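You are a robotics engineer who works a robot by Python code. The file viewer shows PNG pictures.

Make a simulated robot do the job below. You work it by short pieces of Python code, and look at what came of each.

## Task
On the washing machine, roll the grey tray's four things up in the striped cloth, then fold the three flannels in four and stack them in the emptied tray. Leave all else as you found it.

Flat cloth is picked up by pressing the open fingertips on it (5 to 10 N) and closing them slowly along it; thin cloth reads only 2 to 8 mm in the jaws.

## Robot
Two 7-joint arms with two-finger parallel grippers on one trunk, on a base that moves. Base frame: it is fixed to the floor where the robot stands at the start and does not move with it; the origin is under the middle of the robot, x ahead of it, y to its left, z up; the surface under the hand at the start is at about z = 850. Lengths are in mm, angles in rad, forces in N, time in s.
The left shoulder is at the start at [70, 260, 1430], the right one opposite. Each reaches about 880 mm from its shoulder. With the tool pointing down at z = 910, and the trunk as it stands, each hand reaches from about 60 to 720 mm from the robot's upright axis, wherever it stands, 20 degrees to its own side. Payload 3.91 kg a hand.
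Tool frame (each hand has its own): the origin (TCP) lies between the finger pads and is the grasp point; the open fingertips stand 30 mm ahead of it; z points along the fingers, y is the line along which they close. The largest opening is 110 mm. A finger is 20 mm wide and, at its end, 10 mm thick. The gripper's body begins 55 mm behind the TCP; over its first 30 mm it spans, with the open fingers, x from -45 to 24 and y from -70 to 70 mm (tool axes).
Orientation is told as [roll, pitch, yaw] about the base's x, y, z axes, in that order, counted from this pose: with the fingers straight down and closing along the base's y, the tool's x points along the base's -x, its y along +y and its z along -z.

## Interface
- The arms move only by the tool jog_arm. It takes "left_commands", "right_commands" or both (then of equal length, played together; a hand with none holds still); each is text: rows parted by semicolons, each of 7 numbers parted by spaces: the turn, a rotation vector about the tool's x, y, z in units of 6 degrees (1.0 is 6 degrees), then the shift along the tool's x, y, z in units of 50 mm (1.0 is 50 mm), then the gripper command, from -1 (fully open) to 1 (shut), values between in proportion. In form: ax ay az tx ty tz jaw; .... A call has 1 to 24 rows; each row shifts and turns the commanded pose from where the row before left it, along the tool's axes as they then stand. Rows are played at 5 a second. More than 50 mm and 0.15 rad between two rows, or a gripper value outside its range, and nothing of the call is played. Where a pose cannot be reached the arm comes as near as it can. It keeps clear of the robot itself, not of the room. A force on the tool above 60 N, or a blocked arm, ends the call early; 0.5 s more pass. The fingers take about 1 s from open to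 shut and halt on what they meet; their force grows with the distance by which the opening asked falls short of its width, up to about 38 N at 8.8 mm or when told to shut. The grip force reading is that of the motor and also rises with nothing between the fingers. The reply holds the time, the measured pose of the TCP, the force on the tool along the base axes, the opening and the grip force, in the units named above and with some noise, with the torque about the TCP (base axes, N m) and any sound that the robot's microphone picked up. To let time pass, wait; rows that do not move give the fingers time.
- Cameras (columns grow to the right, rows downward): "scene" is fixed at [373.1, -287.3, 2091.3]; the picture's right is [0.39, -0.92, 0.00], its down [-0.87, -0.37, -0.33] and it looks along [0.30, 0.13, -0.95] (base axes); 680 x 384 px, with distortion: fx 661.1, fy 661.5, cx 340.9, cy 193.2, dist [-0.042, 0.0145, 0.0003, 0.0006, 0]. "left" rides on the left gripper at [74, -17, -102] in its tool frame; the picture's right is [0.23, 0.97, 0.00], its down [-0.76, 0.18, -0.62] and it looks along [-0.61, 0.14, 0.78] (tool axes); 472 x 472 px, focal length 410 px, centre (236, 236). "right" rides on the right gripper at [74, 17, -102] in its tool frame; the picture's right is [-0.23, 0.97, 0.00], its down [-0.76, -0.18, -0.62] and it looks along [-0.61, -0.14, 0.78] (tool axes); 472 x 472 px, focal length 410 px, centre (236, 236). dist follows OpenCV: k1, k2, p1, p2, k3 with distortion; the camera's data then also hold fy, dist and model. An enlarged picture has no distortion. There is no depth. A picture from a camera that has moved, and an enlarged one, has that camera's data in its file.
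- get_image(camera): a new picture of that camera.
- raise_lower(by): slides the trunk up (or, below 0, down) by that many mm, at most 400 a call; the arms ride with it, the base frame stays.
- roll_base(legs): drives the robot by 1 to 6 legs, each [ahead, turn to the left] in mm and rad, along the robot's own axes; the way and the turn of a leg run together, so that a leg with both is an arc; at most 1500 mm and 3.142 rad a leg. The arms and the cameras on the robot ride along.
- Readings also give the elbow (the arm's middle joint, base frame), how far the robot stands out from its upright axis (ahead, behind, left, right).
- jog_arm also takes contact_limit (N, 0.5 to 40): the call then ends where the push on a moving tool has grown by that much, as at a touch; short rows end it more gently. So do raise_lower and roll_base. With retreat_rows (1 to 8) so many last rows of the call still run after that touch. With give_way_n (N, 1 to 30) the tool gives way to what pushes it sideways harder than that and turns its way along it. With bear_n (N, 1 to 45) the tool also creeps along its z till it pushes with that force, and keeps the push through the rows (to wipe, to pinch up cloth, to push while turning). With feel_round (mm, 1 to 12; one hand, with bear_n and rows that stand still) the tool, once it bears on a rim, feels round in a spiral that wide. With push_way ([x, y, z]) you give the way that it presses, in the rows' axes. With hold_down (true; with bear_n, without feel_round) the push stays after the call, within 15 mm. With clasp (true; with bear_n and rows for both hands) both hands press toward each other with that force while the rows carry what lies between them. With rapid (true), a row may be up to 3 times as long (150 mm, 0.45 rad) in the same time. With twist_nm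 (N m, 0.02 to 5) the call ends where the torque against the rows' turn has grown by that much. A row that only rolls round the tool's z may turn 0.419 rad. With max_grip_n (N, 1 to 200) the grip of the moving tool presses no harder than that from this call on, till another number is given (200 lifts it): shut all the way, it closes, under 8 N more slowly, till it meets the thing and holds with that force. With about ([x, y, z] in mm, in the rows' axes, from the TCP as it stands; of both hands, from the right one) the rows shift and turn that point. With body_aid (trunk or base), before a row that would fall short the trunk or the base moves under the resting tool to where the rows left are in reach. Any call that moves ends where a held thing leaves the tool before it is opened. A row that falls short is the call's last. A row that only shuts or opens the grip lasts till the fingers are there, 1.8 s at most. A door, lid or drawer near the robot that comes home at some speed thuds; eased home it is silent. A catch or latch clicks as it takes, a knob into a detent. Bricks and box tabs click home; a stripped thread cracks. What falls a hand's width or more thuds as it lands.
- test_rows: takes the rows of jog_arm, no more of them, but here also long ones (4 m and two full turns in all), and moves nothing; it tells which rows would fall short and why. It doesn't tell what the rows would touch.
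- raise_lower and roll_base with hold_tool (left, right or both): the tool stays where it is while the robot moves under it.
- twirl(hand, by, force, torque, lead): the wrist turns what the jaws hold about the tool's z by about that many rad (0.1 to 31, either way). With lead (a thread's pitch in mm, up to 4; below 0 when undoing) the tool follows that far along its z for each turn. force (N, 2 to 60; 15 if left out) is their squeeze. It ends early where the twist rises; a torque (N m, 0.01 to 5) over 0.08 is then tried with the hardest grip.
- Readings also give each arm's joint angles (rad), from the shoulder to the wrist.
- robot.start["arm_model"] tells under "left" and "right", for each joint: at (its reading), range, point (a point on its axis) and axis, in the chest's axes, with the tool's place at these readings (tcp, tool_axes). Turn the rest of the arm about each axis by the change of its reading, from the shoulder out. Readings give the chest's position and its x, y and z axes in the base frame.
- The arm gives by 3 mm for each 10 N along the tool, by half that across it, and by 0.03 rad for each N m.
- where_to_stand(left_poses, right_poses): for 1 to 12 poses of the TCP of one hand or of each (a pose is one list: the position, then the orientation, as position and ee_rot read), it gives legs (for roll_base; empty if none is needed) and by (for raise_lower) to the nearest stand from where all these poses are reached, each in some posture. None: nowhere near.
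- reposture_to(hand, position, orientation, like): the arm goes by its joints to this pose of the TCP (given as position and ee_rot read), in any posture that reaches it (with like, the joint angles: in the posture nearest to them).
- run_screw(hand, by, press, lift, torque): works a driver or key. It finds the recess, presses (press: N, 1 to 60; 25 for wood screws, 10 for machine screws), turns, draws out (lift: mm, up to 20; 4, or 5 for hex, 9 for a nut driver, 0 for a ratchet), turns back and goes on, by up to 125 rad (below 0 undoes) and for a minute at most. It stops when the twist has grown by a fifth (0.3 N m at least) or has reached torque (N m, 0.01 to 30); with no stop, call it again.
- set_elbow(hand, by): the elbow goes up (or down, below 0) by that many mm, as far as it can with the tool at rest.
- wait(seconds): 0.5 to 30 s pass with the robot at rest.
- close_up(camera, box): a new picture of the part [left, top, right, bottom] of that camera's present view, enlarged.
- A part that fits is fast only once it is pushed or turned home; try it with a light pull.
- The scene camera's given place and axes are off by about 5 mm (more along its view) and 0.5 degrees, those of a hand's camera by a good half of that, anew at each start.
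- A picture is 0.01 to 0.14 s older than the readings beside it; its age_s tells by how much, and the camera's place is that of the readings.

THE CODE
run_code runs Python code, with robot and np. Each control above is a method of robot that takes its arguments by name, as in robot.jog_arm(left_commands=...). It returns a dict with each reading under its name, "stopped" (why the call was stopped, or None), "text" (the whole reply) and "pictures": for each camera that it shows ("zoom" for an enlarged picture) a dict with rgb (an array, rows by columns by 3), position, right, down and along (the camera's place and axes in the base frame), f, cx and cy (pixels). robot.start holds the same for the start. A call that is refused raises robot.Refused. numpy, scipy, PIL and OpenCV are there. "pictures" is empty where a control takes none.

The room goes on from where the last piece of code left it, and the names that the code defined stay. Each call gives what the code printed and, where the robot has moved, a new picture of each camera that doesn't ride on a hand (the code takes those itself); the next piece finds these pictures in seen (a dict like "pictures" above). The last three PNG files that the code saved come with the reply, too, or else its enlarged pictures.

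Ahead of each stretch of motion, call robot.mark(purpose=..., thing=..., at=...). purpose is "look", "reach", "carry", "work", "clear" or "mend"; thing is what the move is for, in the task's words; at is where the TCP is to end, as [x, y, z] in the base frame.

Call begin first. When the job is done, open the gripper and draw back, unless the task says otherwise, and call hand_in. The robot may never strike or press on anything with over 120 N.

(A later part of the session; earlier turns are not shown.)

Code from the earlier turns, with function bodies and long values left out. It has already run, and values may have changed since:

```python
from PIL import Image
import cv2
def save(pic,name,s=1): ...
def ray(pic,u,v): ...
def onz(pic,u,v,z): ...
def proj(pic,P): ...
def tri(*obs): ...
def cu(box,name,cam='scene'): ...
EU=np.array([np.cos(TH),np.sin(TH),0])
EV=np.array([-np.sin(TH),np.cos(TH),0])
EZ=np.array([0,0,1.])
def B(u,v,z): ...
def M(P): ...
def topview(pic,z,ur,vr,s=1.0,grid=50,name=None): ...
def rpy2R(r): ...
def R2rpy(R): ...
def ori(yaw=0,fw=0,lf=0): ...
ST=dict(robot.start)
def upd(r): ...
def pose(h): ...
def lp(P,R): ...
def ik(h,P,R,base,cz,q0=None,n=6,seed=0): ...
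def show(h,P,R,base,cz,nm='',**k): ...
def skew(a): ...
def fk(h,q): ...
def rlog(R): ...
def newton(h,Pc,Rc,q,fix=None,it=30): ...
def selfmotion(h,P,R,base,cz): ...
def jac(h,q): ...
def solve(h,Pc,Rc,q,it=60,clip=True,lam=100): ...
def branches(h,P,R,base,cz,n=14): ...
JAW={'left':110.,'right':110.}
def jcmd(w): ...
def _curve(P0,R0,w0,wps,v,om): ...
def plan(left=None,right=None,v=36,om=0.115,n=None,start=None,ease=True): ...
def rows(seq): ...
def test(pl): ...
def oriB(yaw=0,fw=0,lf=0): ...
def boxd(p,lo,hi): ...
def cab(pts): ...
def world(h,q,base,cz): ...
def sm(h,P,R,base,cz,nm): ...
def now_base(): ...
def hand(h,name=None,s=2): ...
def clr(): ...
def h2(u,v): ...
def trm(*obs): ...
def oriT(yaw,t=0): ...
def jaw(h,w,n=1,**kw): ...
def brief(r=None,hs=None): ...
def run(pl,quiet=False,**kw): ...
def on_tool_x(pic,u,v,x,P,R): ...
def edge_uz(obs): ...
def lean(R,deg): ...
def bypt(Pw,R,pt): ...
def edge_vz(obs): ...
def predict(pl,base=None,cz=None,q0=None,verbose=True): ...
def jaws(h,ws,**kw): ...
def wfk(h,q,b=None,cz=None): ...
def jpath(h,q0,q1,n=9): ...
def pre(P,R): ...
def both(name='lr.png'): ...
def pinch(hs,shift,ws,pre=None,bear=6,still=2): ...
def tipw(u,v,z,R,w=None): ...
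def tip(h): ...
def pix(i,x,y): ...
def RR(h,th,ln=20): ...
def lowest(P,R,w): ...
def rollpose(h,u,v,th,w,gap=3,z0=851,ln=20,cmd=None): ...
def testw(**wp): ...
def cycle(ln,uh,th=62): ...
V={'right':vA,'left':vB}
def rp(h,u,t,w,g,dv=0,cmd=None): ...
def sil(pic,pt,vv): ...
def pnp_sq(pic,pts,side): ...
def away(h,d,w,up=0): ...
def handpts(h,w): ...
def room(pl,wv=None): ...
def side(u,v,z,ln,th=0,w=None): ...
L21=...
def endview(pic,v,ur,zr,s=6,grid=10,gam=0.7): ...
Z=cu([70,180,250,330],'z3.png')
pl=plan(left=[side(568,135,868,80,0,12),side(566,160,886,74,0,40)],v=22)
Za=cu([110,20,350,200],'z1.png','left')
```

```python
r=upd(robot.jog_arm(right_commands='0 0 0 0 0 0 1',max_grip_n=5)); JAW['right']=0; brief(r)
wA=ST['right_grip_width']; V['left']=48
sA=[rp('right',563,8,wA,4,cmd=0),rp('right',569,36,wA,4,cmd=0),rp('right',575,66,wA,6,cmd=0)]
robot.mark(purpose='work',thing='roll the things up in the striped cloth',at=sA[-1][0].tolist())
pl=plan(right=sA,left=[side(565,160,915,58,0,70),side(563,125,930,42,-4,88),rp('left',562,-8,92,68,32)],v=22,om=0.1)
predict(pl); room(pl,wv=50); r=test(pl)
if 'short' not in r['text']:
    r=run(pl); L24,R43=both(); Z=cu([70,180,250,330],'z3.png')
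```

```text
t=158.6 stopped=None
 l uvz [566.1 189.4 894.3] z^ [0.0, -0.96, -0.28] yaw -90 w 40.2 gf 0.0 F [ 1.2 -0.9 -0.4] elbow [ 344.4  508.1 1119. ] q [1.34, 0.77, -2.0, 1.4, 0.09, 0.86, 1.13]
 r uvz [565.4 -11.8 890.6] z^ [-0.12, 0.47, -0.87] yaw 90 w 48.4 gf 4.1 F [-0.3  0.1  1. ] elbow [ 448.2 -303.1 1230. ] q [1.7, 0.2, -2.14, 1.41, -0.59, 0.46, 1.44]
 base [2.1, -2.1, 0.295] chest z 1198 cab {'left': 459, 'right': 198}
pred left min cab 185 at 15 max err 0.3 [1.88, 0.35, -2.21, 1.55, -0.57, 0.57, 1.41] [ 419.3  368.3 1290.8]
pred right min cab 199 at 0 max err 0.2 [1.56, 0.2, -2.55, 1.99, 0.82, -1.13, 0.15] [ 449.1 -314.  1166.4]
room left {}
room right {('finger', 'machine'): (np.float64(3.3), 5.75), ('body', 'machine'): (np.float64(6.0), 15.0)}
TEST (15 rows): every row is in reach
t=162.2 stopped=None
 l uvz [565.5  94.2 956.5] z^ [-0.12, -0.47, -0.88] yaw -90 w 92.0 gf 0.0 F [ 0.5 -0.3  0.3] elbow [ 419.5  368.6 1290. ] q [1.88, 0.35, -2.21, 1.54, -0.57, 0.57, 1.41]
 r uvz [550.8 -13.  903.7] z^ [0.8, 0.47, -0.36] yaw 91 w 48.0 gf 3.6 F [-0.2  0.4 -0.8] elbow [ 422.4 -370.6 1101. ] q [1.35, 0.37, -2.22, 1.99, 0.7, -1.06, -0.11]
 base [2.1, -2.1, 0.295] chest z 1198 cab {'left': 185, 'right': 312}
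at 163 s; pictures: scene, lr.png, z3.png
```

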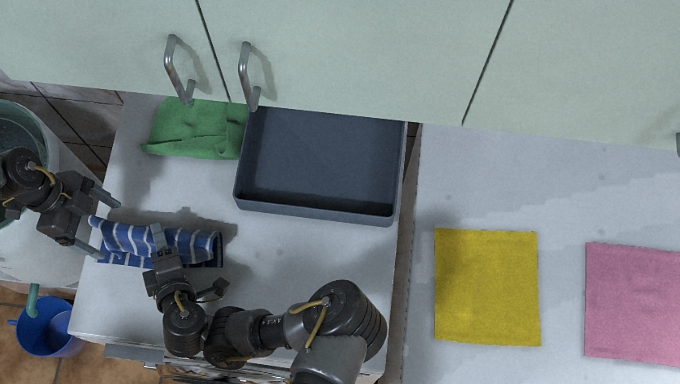

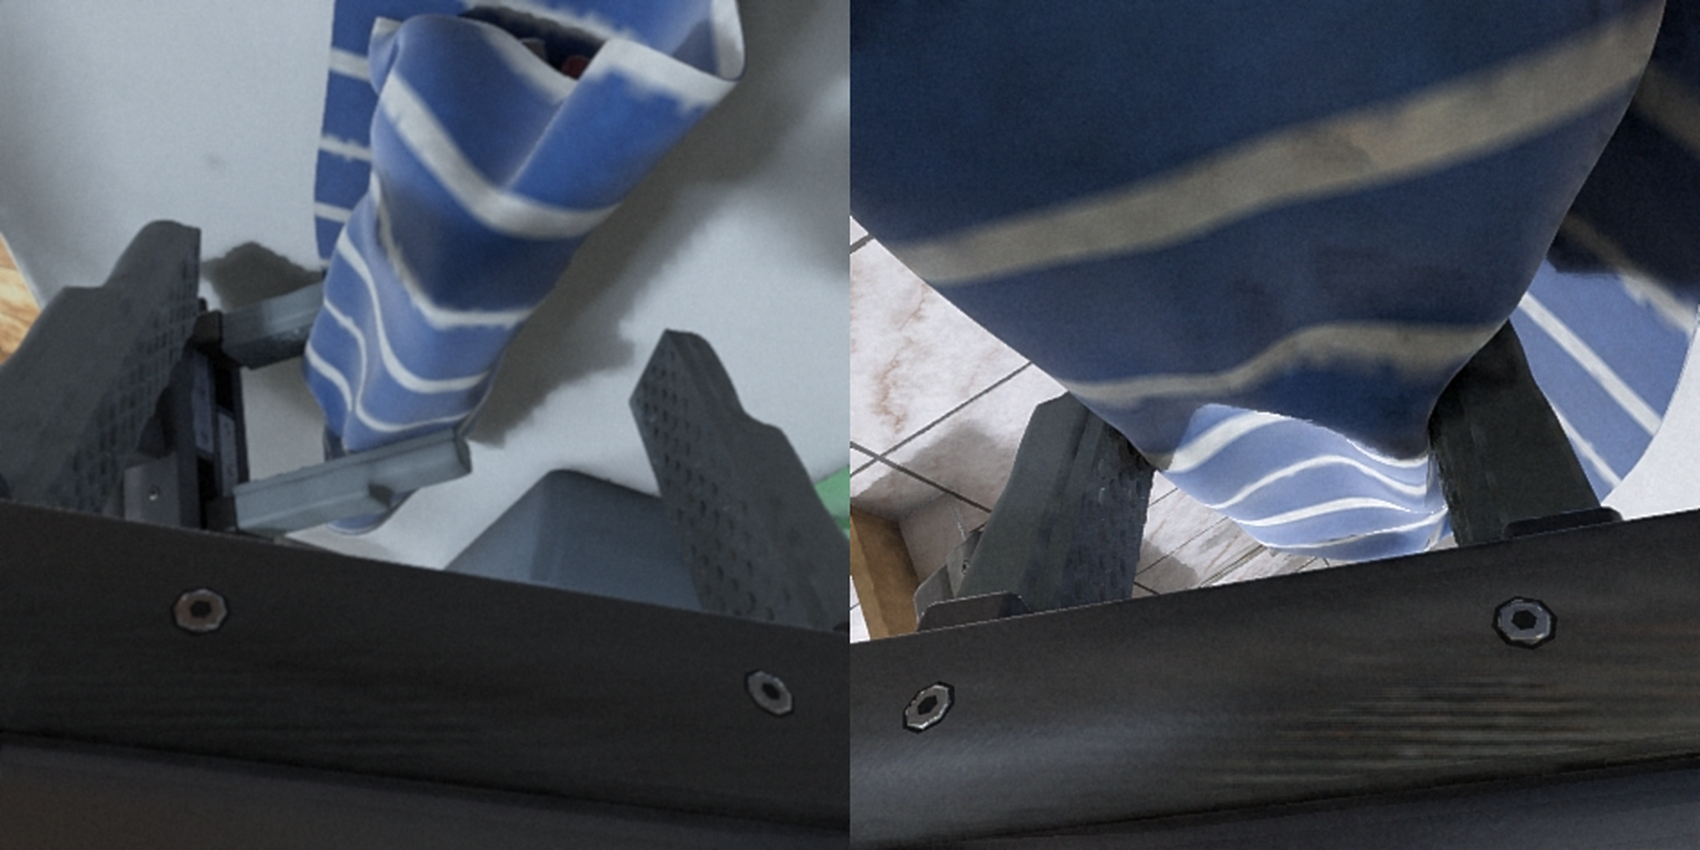

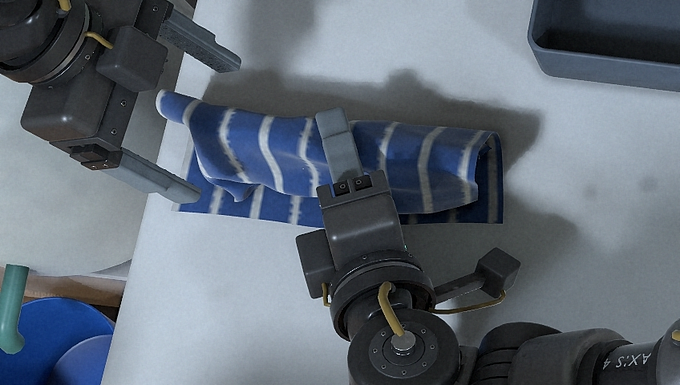

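```python
a=topview(Z,851,(460,660),(-160,180),2.5,grid=20); c=topview(Z,895,(460,660),(-160,180),2.5,grid=20); Image.fromarray(np.hstack([a,c])).save('t1.png')
for nm,pt in (('near',(335,260)),('near2',(372,130)),('far',(530,310)),('far2',(610,215))):
    o,d=sil(L24,pix(0,*pt),0); print(nm,[ (o+d*(z-o[2])/d[2]).round() for z in (905,890,875)])
print('tail edge',[M(onz(L24,*pix(0,*pt),852)) for pt in((333,5),(320,150),(320,240))])
Za=cu([150,0,430,200],'z1.png','left')
```

```text
near [array([537.,  51., 905.]), array([535.,  30., 890.]), array([532.,   8., 875.])]
near2 [array([541.,  96., 905.]), array([539.,  81., 890.]), array([537.,  66., 875.])]
far [array([587.,  57., 905.]), array([592.,  36., 890.]), array([596.,  15., 875.])]
far2 [array([591.,  96., 905.]), array([596.,  80., 890.]), array([601.,  65., 875.])]
tail edge [array([518.4,  77.7, 852. ]), array([518.6,  28.1, 852. ]), array([521.6, -15.8, 852. ])]
at 164 s; pictures: t1.png, z1.png
```

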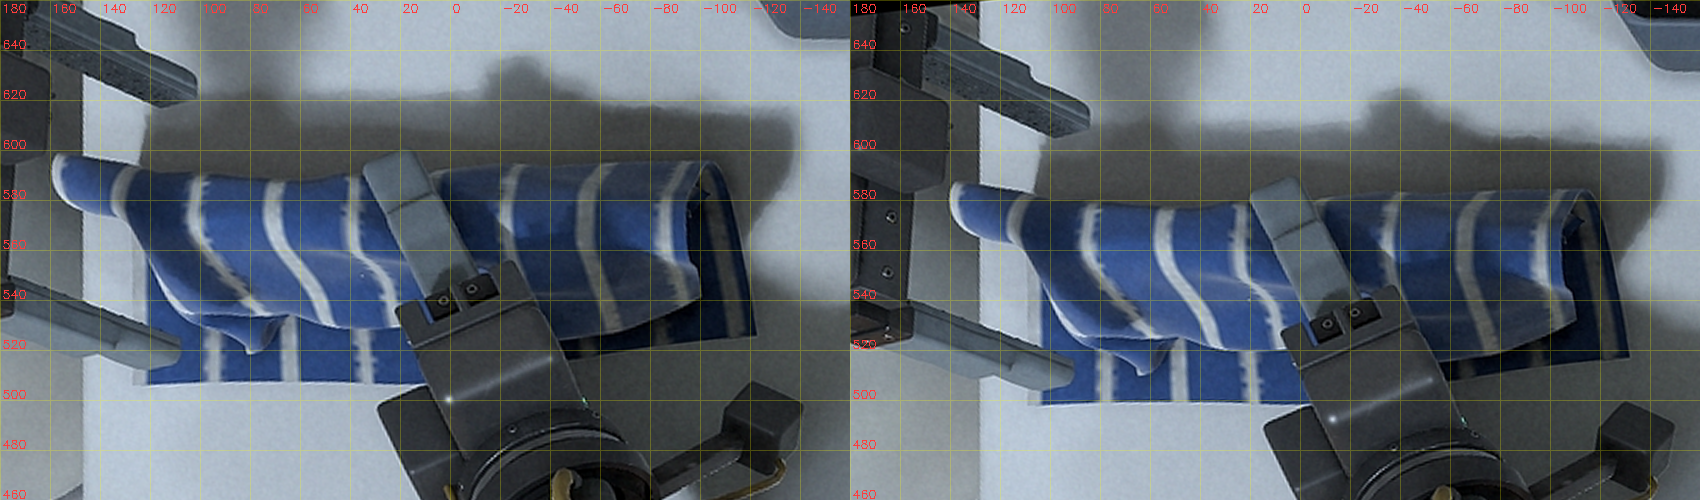

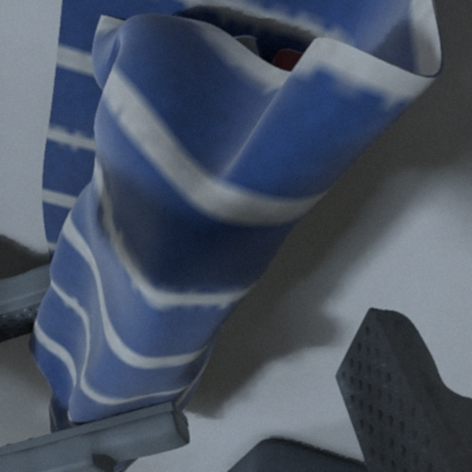

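```python
V['left']=38
g0=rp('left',559,-19,78,3.5)
robot.mark(purpose='reach',thing='roll in the striped cloth (take over)',at=g0[0].tolist())
pl=plan(left=[rp('left',566,-15,88,42,16),g0],v=22,om=0.09); predict(pl); room(pl); r=test(pl)
if 'short' not in r['text']:
    r=run(pl); L25,R44=both('lr0.png')
    r=jaws('left',[50],max_grip_n=200); r=upd(robot.jog_arm(left_commands='0 0 0 0 0 0 1',max_grip_n=5)); JAW['left']=0; brief(r); L26,R45=both()
```

```text
pred left min cab 178 at 2 max err 0.1 [1.72, 0.18, -2.22, 1.27, -0.58, 0.77, 1.43] [ 442.7  307.8 1234. ]
room left {('finger', 'machine'): (np.float64(5.2), 5.0)}
TEST (5 rows): every row is in reach
t=165.4 stopped=None
 l uvz [567.7  51.4 899.3] z^ [-0.29, -0.47, -0.83] yaw -90 w 80.0 gf 0.1 F [ 1.1 -0.2  0.4] elbow [ 442.4  307.8 1232. ] q [1.71, 0.18, -2.21, 1.26, -0.6, 0.77, 1.42]
 r uvz [550.7 -12.5 904.5] z^ [0.8, 0.47, -0.36] yaw 91 w 48.0 gf 4.3 F [-0.3  0.2 -1.1] elbow [ 422.4 -370.6 1101. ] q [1.35, 0.37, -2.22, 1.99, 0.7, -1.06, -0.1]
 base [2.0, -2.1, 0.295] chest z 1198 cab {'left': 204, 'right': 311}
t=167.2 stopped=None
 l uvz [568.   51.8 899.8] z^ [-0.28, -0.47, -0.84] yaw -89 w 48.0 gf 7.8 F [3.5 0.5 0.2] elbow [ 442.  310. 1233.] q [1.71, 0.18, -2.2, 1.27, -0.6, 0.75, 1.43]
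 r uvz [549.7 -12.9 905. ] z^ [0.8, 0.47, -0.36] yaw 90 w 48.0 gf 5.0 F [-2.8 -0.8  0.5] elbow [ 422.4 -370.6 1101. ] q [1.35, 0.37, -2.22, 2.0, 0.69, -1.06, -0.1]
 base [2.1, -2.1, 0.295] chest z 1198 cab {'left': 205, 'right': 312}
at 167 s; pictures: scene, lr0.png, lr.png
```

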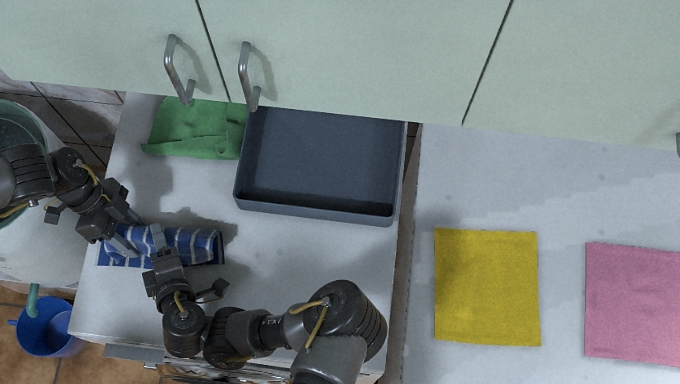

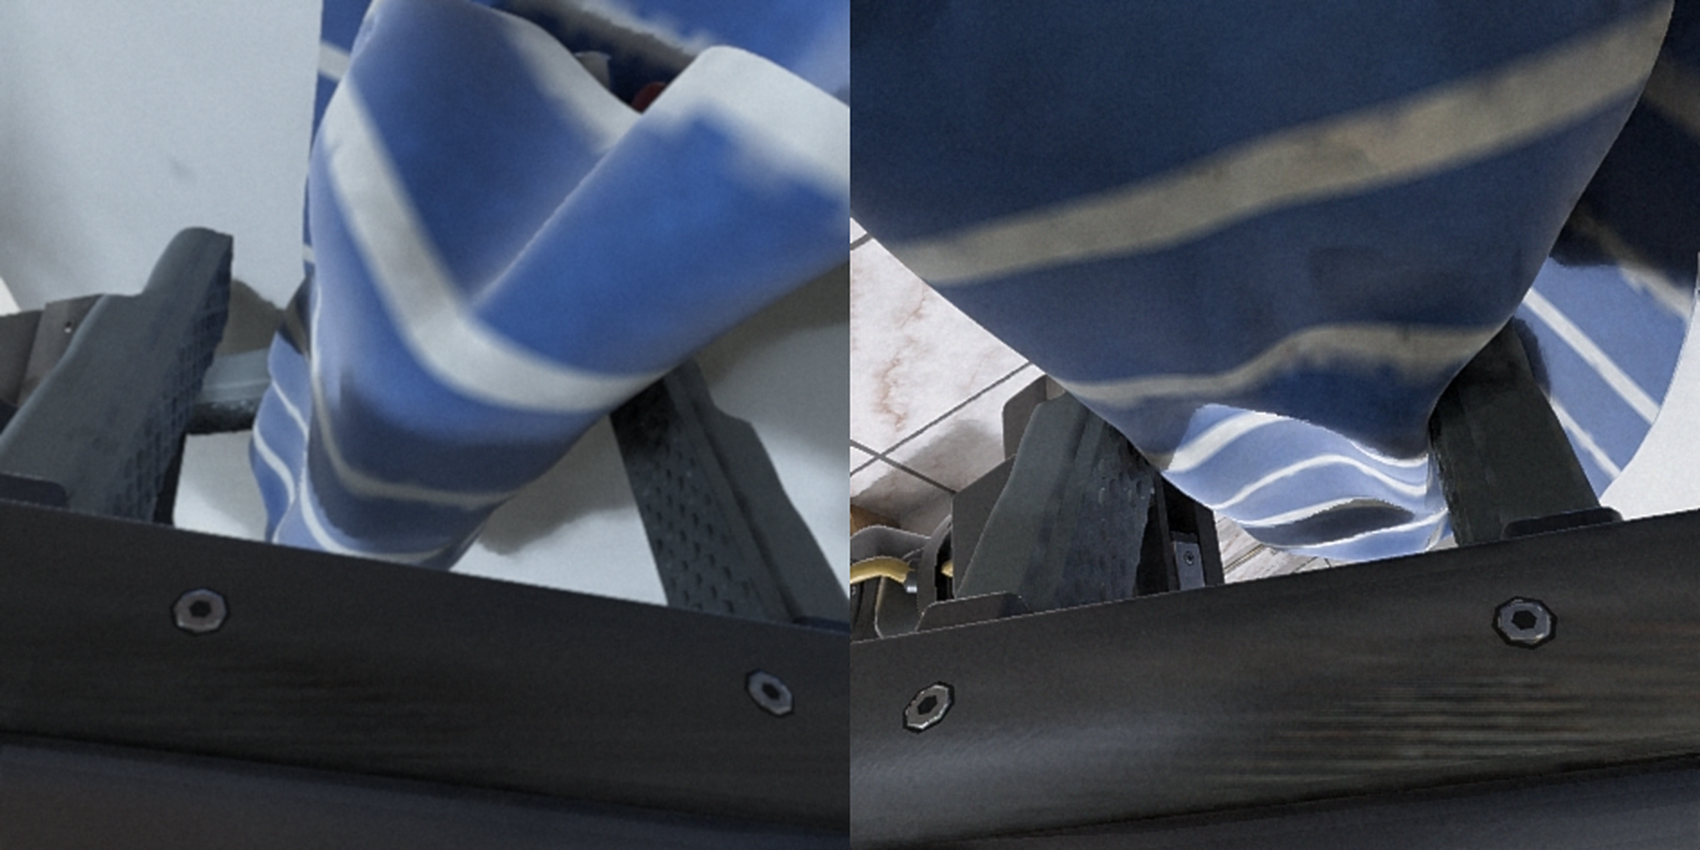

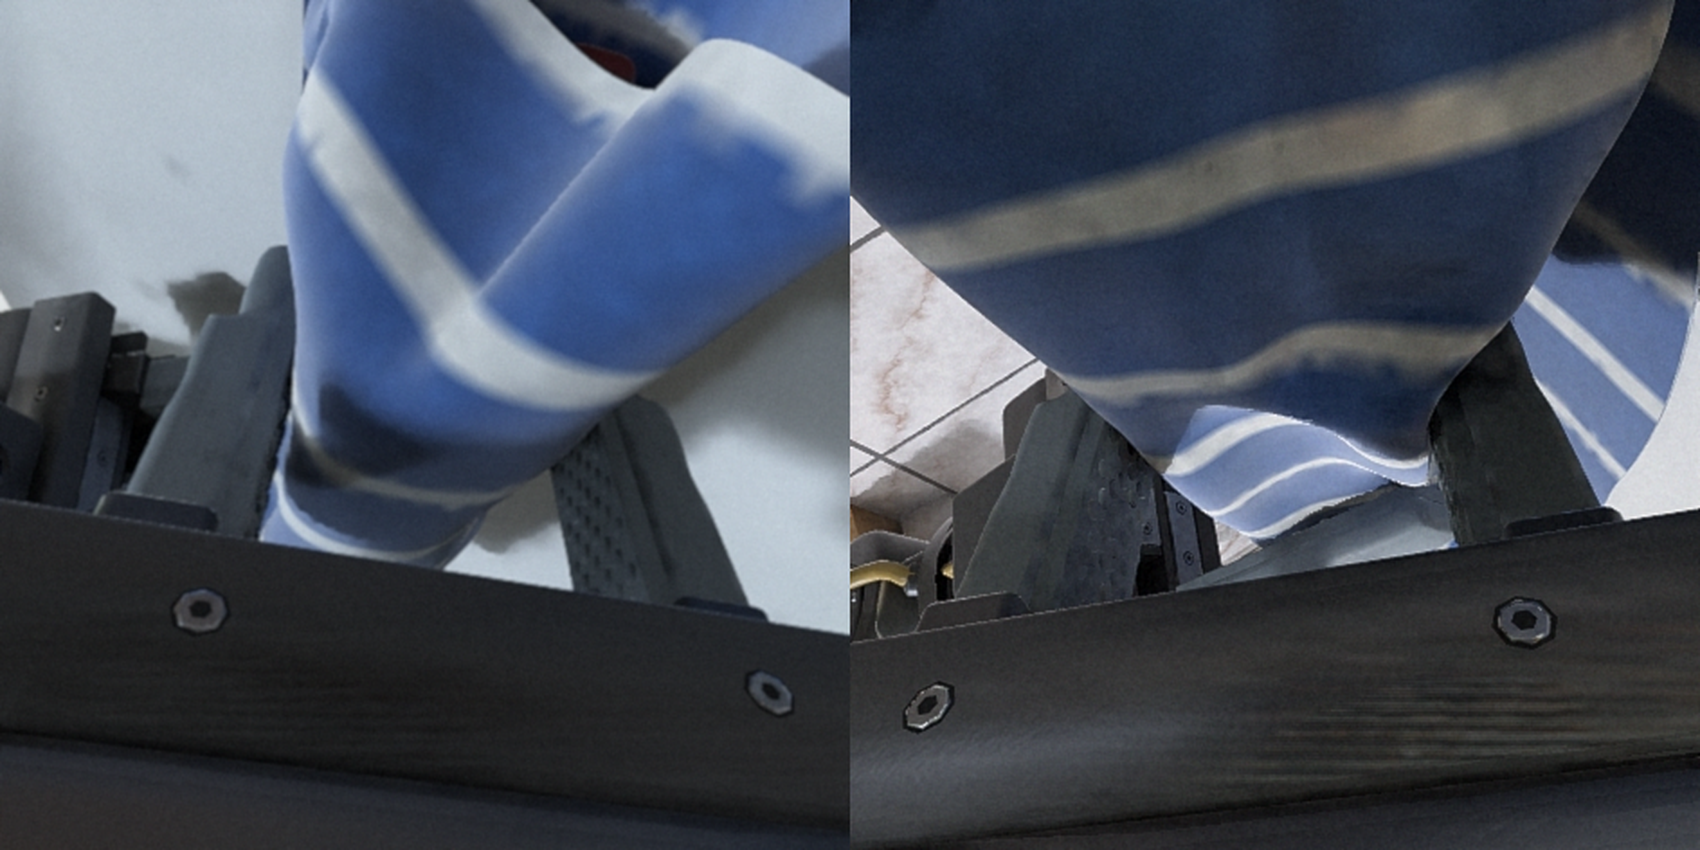

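```python
robot.mark(purpose='clear',thing='roll in the striped cloth (right hand lets go)',at=away('right',52,58)[0].tolist())
P,R=pose('right')
r=run(plan(right=[(P+2*EZ,R,57)],n=2,ease=False),quiet=True,max_grip_n=200)
r=run(plan(right=[away('right',54,58,2)],v=20)); L27,R46=both('lr0.png')
wB=ST['left_grip_width']; V['right']=-5
sB=[rp('left',560,5,wB,5,cmd=0),rp('left',562,32,wB,4,cmd=0),rp('left',562,58,wB,5,cmd=0)]
oA=[rp('right',528,44,66,45,36),rp('right',540,20,80,60,36),rp('right',552,0,88,62,30)]
pl=plan(left=sB,right=oA,v=20,om=0.1); predict(pl); room(pl,wv=wB); r=test(pl); print([M(x[0]) for x in sB]); Z=cu([70,180,250,330],'z3.png')
```

```text
t=170.0 stopped=None
 l uvz [567.3  51.2 899.4] z^ [-0.28, -0.47, -0.84] yaw -90 w 22.6 gf 3.5 F [ 1.3 -0.2  0.3] elbow [ 442.4  307.8 1232. ] q [1.71, 0.18, -2.2, 1.26, -0.6, 0.76, 1.42]
 r uvz [506.9 -38.7 927.6] z^ [0.8, 0.47, -0.36] yaw 90 w 56.6 gf 0.0 F [-0.4  0.1  0.3] elbow [ 395.1 -400.1 1056. ] q [1.2, 0.46, -2.13, 2.19, 1.04, -1.1, -0.62]
 base [2.1, -2.1, 0.295] chest z 1198 cab {'left': 204, 'right': 362}
pred left min cab 204 at 0 max err 0.3 [1.52, 0.41, -2.34, 2.06, 0.4, -1.01, 0.32] [ 420.7  393.1 1157.5]
pred right min cab 177 at 15 max err 0.3 [1.87, 0.32, -2.19, 1.69, -0.52, 0.3, 1.49] [ 431.5 -353.  1288.6]
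room left {('finger', 'machine'): (np.float64(4.8), 7.5), ('body', 'machine'): (np.float64(6.0), 15.0)}
room right {}
TEST (15 rows): every row is in reach
[array([557.7,  52.1, 888.4]), array([548. ,  52.1, 891.8]), array([539.5,  52.1, 895.6])]
at 170 s; pictures: scene, lr0.png, z3.png
```

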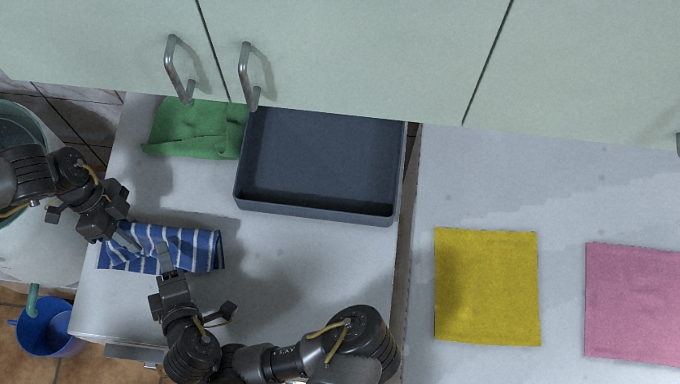

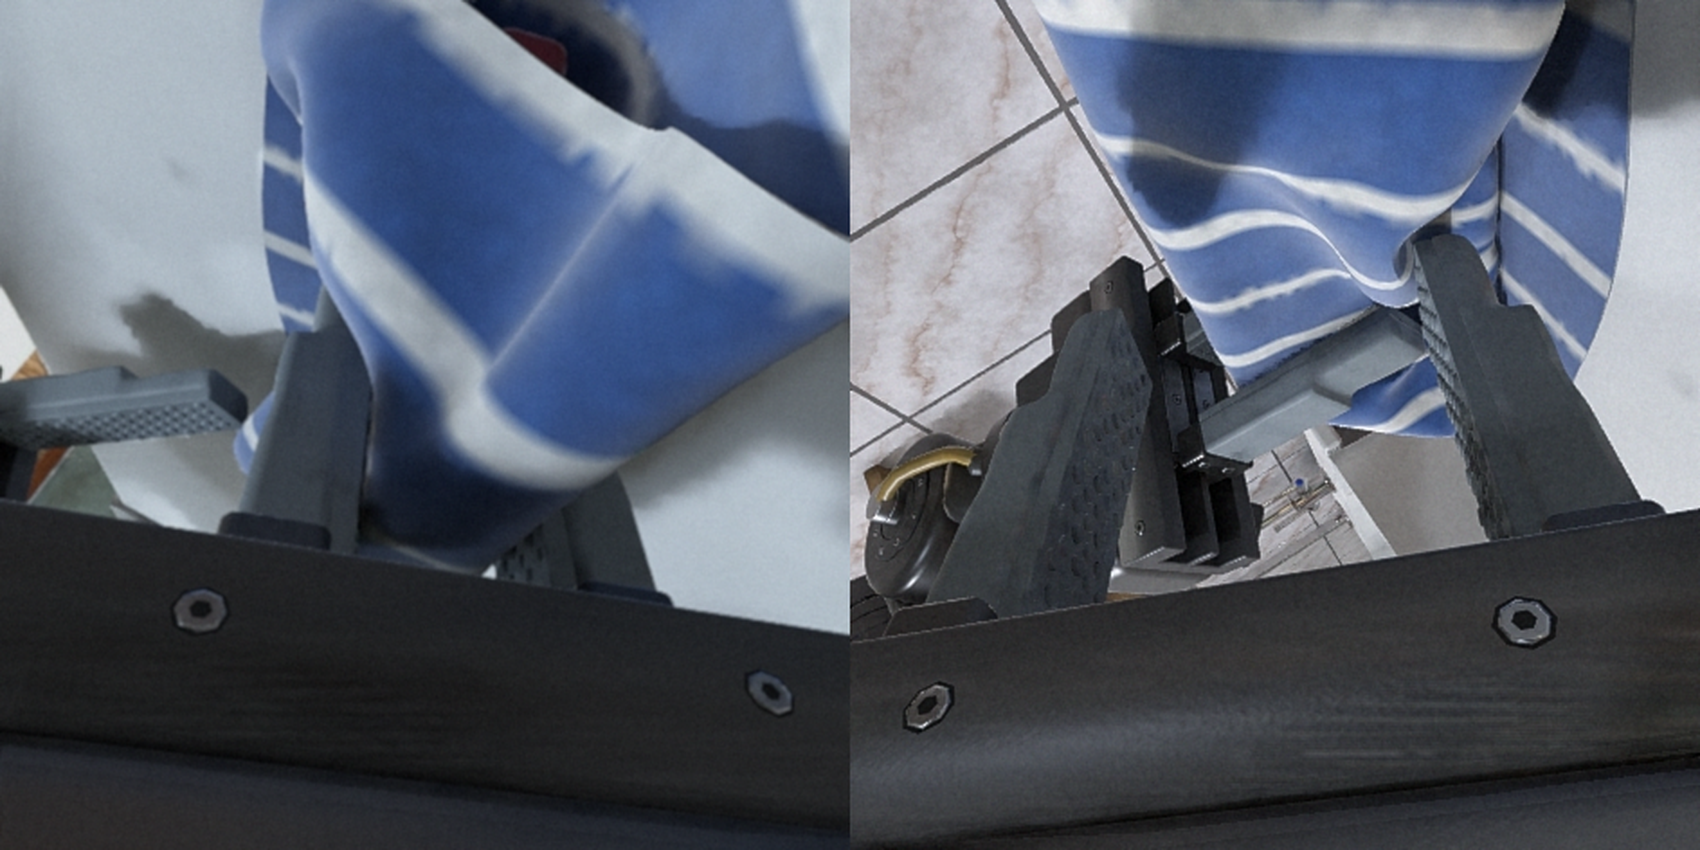

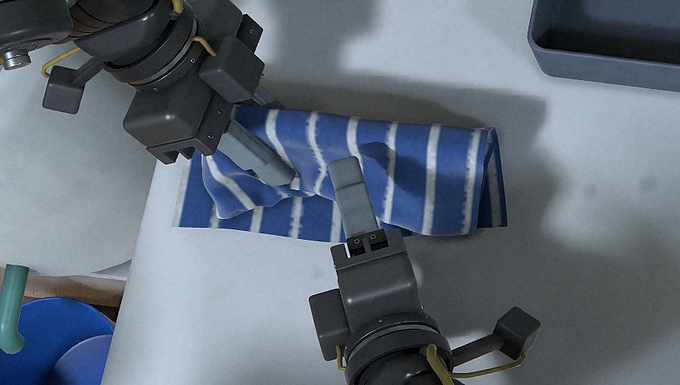

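```python
a=topview(Z,851,(460,660),(-160,180),2.5,grid=20); c=topview(Z,875,(460,660),(-160,180),2.5,grid=20); Image.fromarray(np.hstack([a,c])).save('t1.png')
Za=cu([200,0,472,140],'z1.png','left')
g_=(np.clip(R46['rgb']/255.,0,1)**0.7*255).astype(np.uint8); Image.fromarray(g_[::-1,::-1]).resize((944,944),Image.LANCZOS).save('z2.png')
```

```text
at 170 s; pictures: t1.png, z1.png, z2.png
```

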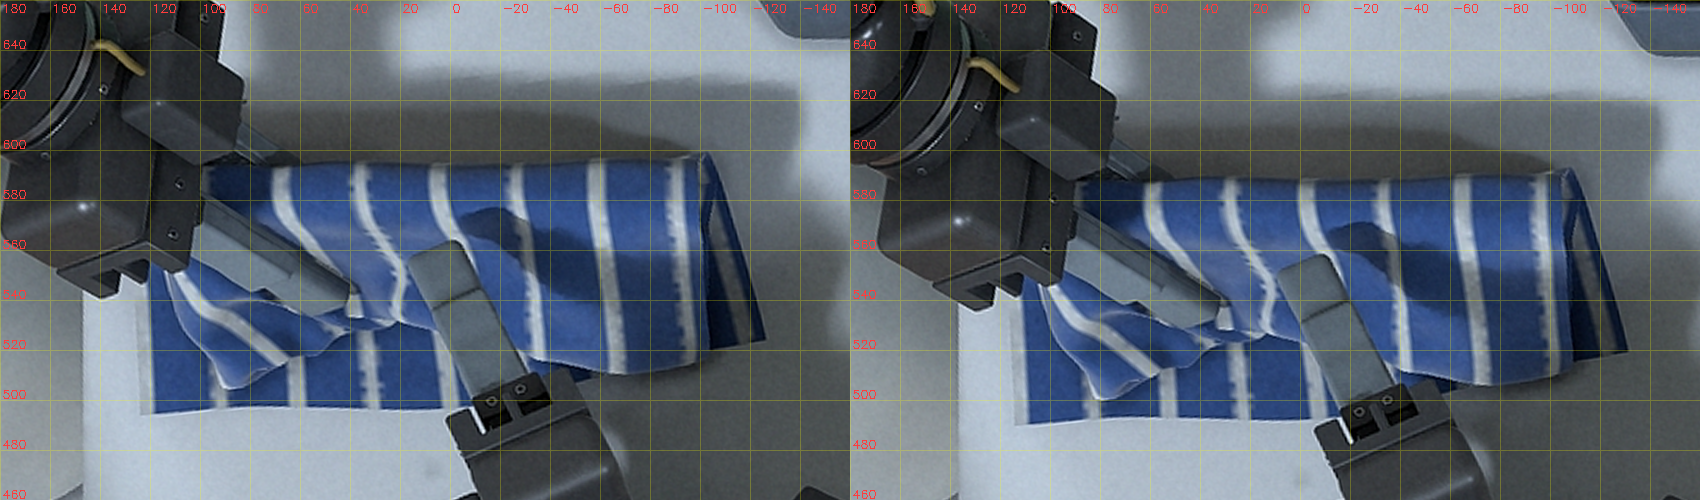

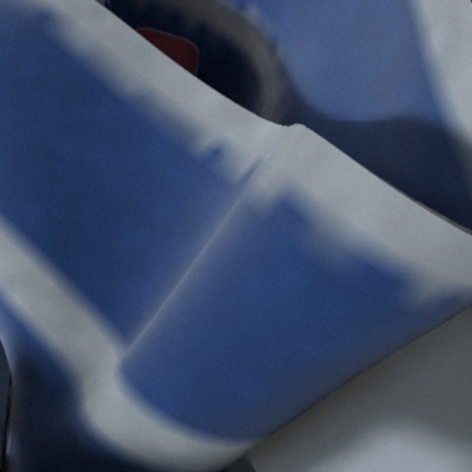

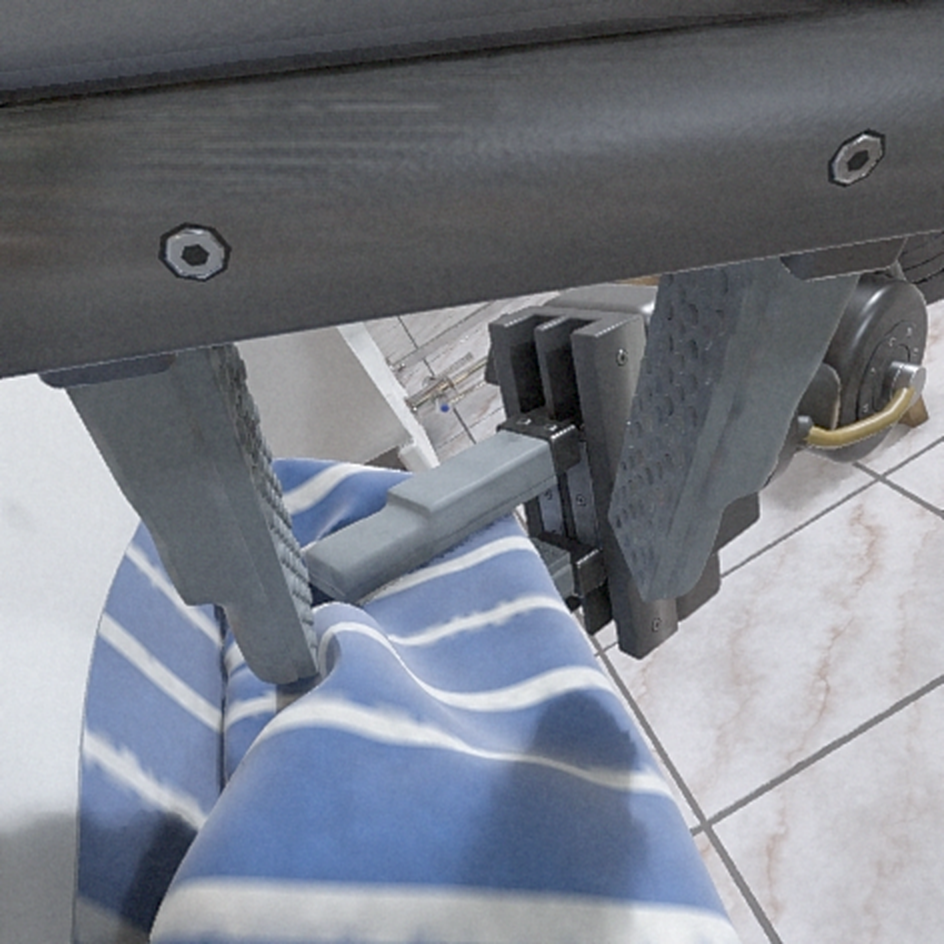

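```python
V['left']=32
g0=rp('left',564,-6,90,3.5); P,R=pose('left')
robot.mark(purpose='mend',thing='roll in the striped cloth: grip all of it',at=g0[0].tolist())
pl=plan(left=[(P+B(2,0,3),R,70),rp('left',564,-10,90,12),g0],right=[away('right',8,58,4),rp('right',512,55,62,30,36),rp('right',520,45,66,42,40)],n=7); room(pl); r=test(pl)
if 'short' not in r['text']:
    r=run(pl,max_grip_n=200); L28,R47=both('lr0.png')
    r=jaws('left',[76,64]); r=upd(robot.jog_arm(left_commands='0 0 0 0 0 0 1',max_grip_n=5)); JAW['left']=0; brief(r); L29,R48=both(); Z=cu([70,180,250,330],'z3.png')
```

```text
room left {('finger', 'machine'): (np.float64(5.4), 7.0)}
room right {}
TEST (7 rows): every row is in reach
t=172.2 stopped=None
 l uvz [567.   46.1 890.9] z^ [-0.1, -0.47, -0.88] yaw -90 w 89.7 gf 0.2 F [1.3 0.  0.4] elbow [ 438.8  327.6 1241. ] q [1.73, 0.23, -2.2, 1.46, -0.52, 0.45, 1.41]
 r uvz [501.3 -59.1 944.4] z^ [0.63, 0.47, -0.62] yaw 90 w 64.7 gf 0.2 F [0.  0.  0.2] elbow [ 425.2 -393.2 1241. ] q [1.74, 0.44, -2.18, 2.26, -0.39, -0.93, 1.14]
 base [2.0, -2.1, 0.295] chest z 1198 cab {'left': 218, 'right': 235}
t=176.1 stopped=None
 l uvz [567.   45.8 891.5] z^ [-0.1, -0.47, -0.88] yaw -90 w 54.2 gf 4.9 F [ 1.3 -0.3  2.5] elbow [ 438.8  327.6 1241. ] q [1.73, 0.23, -2.2, 1.45, -0.53, 0.46, 1.41]
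 r uvz [501.1 -59.5 944.5] z^ [0.63, 0.47, -0.62] yaw 90 w 64.7 gf 0.1 F [-0.2  0.2  0.2] elbow [ 424.9 -394.2 1241. ] q [1.74, 0.44, -2.18, 2.26, -0.39, -0.93, 1.13]
 base [2.1, -2.1, 0.295] chest z 1198 cab {'left': 216, 'right': 235}
at 177 s; pictures: scene, lr0.png, lr.png, z3.png
```

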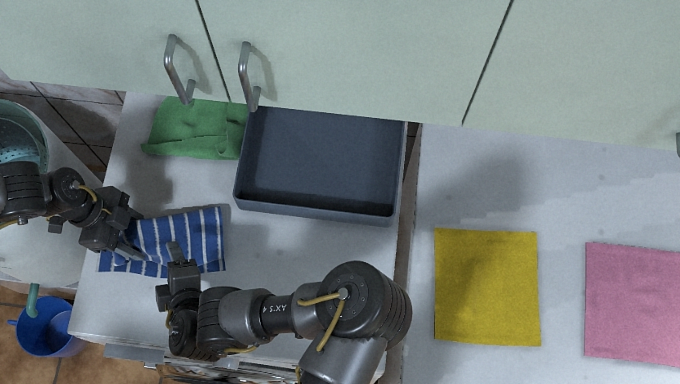

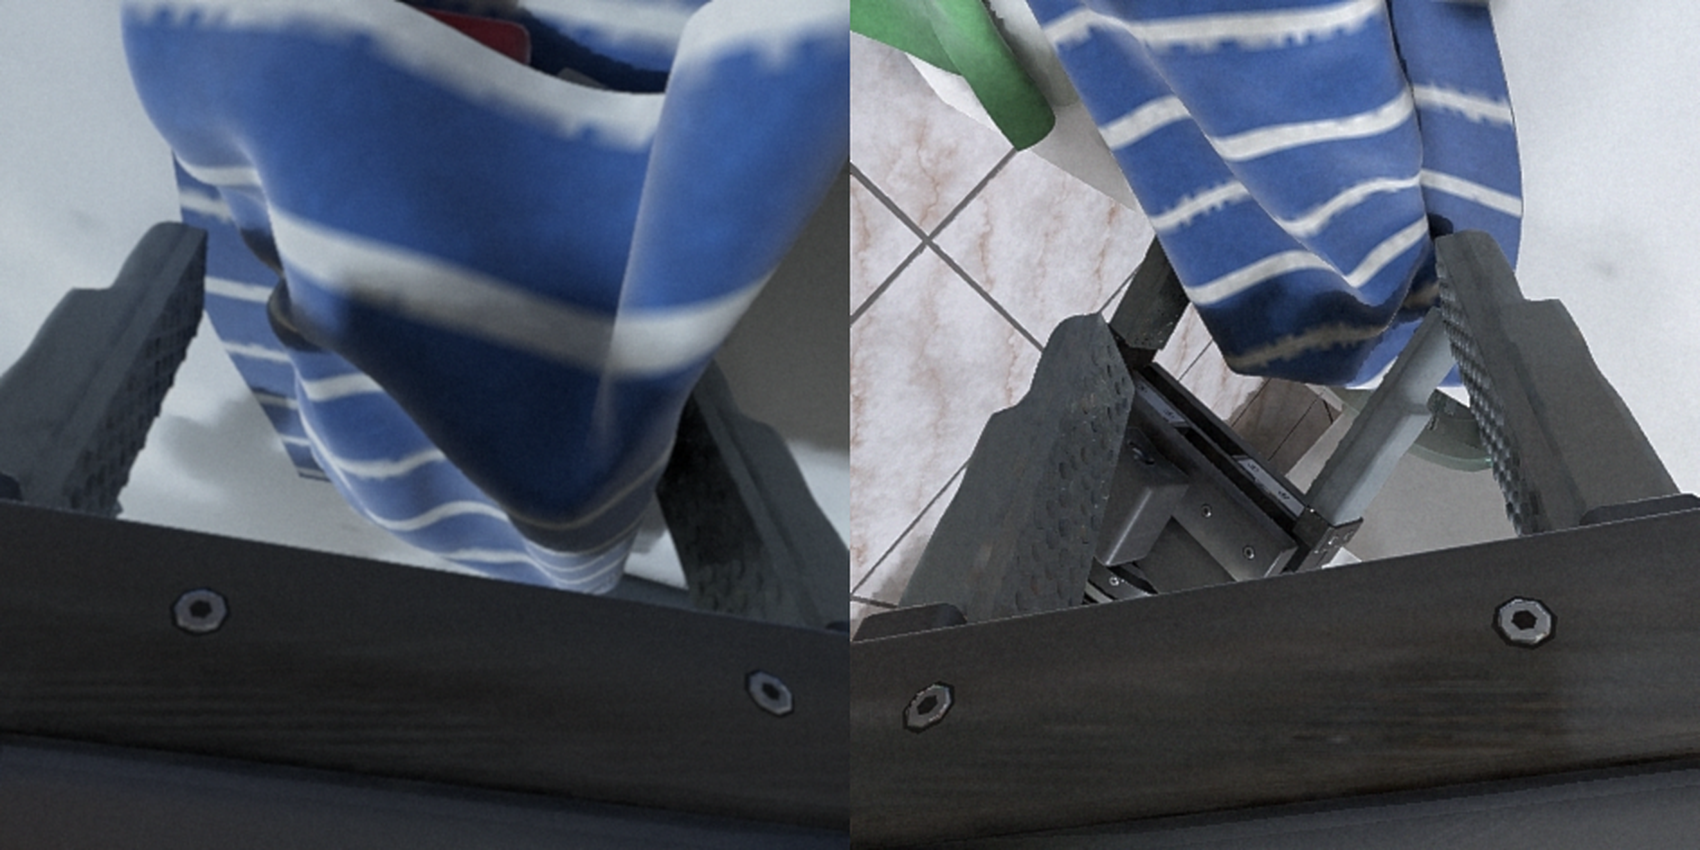

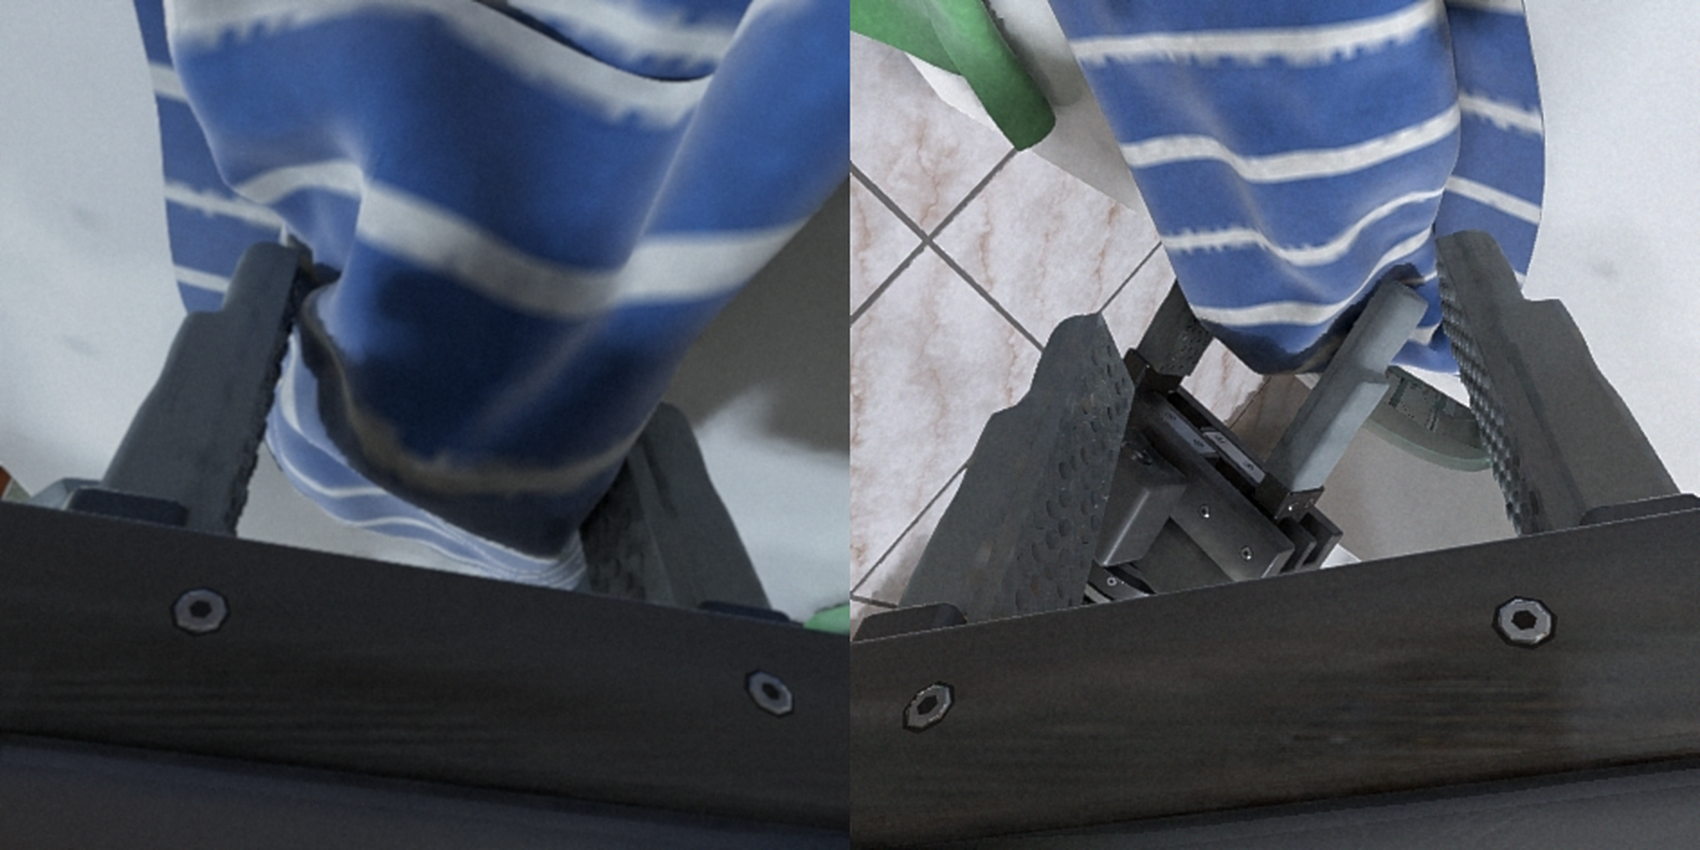

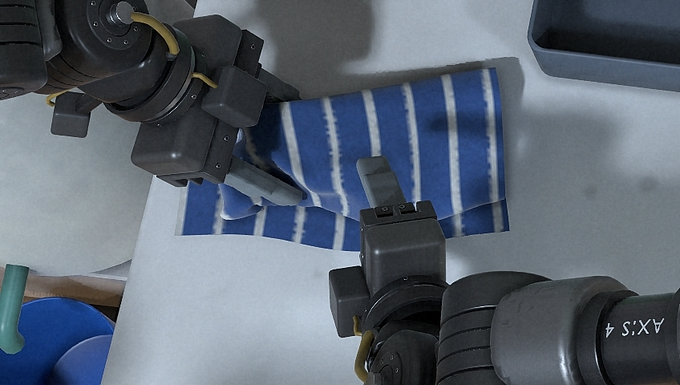

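```python
import inspect
S=robot.get_image(camera='scene')['pictures']['scene']
print(proj(S,np.array([B(500,130,851),B(660,130,851),B(500,-140,851),B(660,-140,851)])))
L,R=both('lr.png')
pts=proj(S,np.array([B(470,160,851),B(680,160,851),B(470,-160,851),B(680,-160,851)]))
x0,y0=pts.min(0);x1,y1=pts.max(0)
Z=cu([int(x0),int(y0),int(x1),int(y1)],'z.png')
topview(Z,865,(450,700),(-170,170),3,50,'tv.png')
print(tip('left'),tip('right'))
```

```text
[[ 91.6 265. ]
 [110.6 187.2]
 [229.4 281.9]
 [243.3 202.4]]
[564.1  31.7 865.2] [520.  -45.4 925.9]
at 180 s; pictures: lr.png, z.png, tv.png
```

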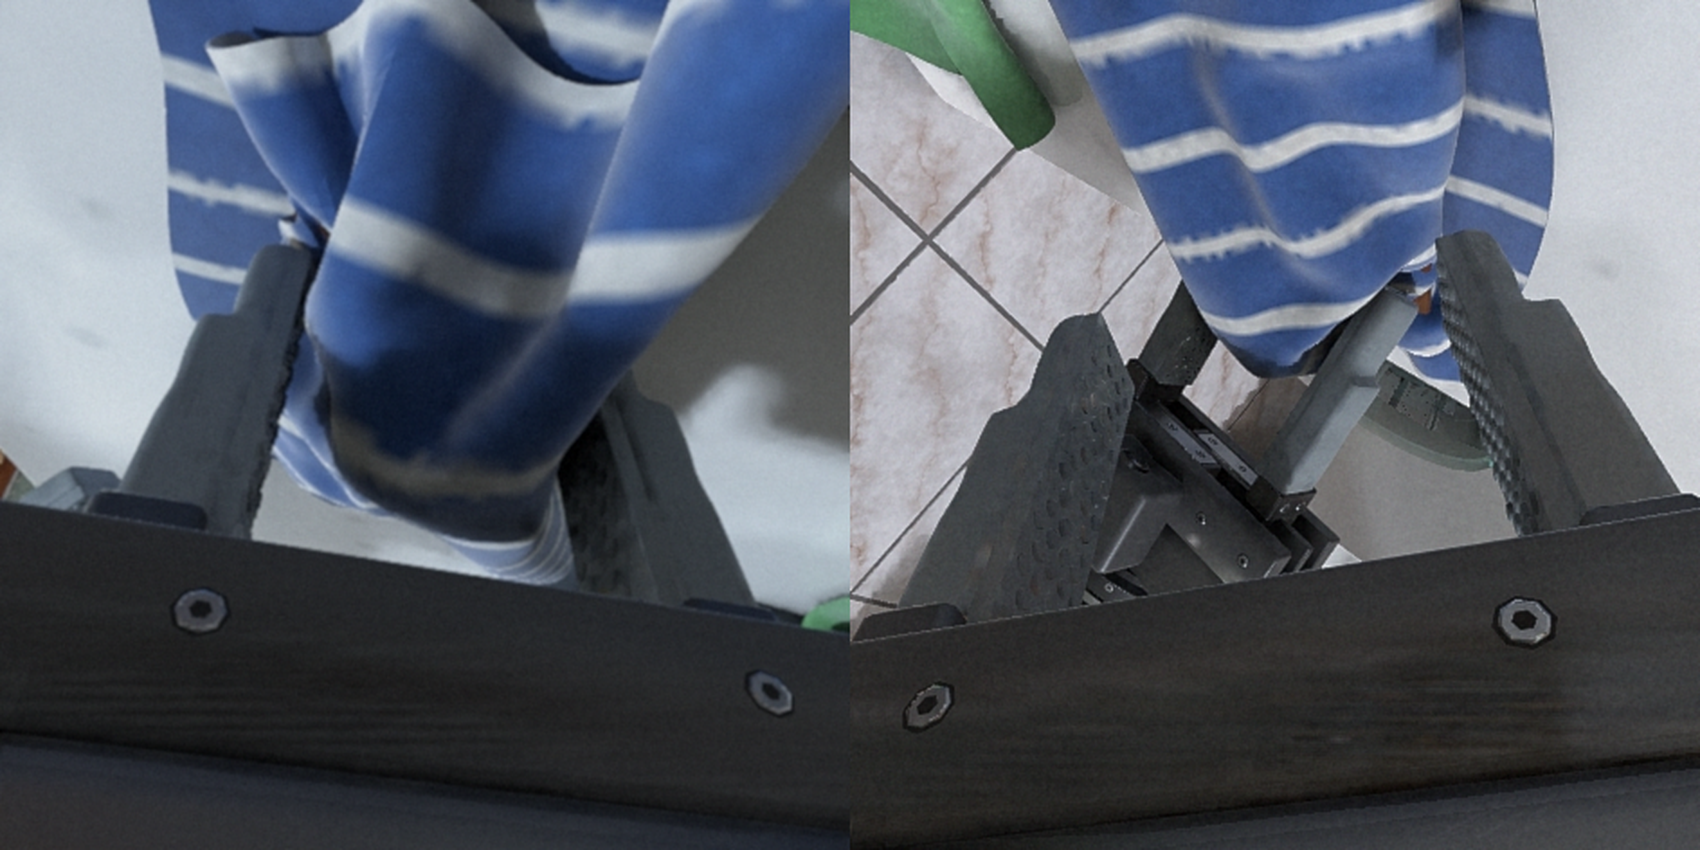

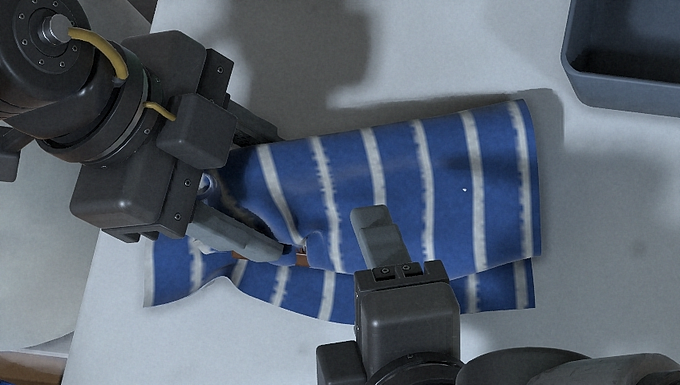

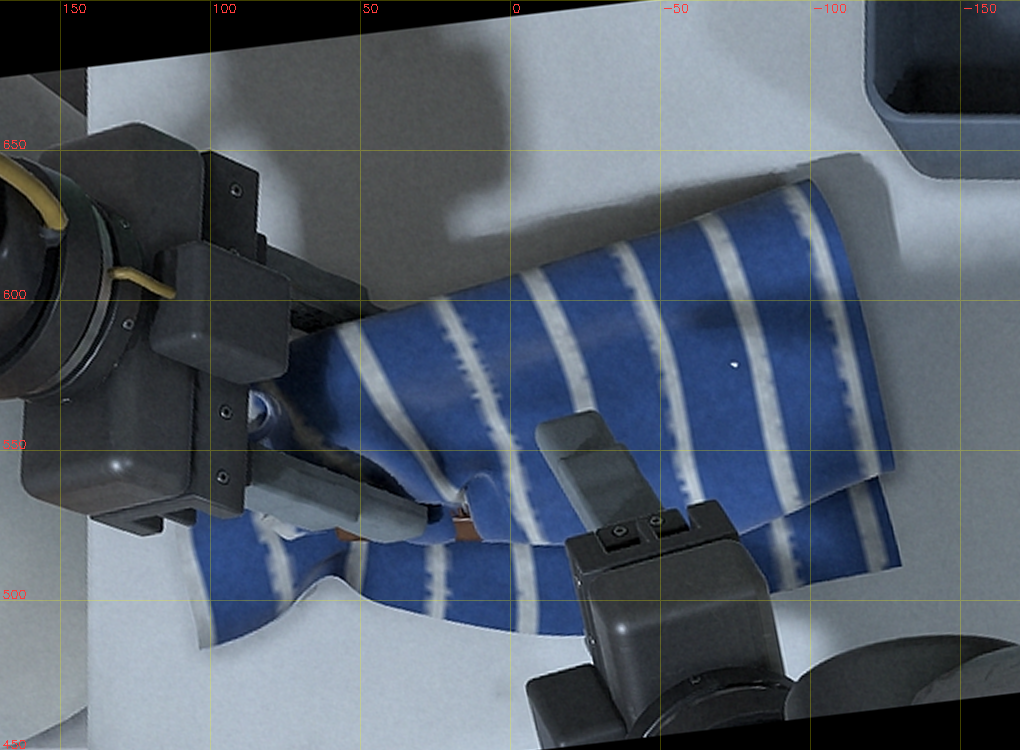

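```python
z1=cu([330,110,450,230],'z1.png','right')
z2=cu([110,80,230,200],'z2.png','left')
p=proj(S,np.array([B(535,40,865)]))[0]
z3=cu([int(p[0]-57),int(p[1]-32),int(p[0]+57),int(p[1]+32)],'z3.png')
for z_,n in((z1,'z1.png'),(z2,'z2.png'),(z3,'z3.png')): save(z_,n,2)
```

```text
at 183 s; pictures: z1.png, z2.png, z3.png
```

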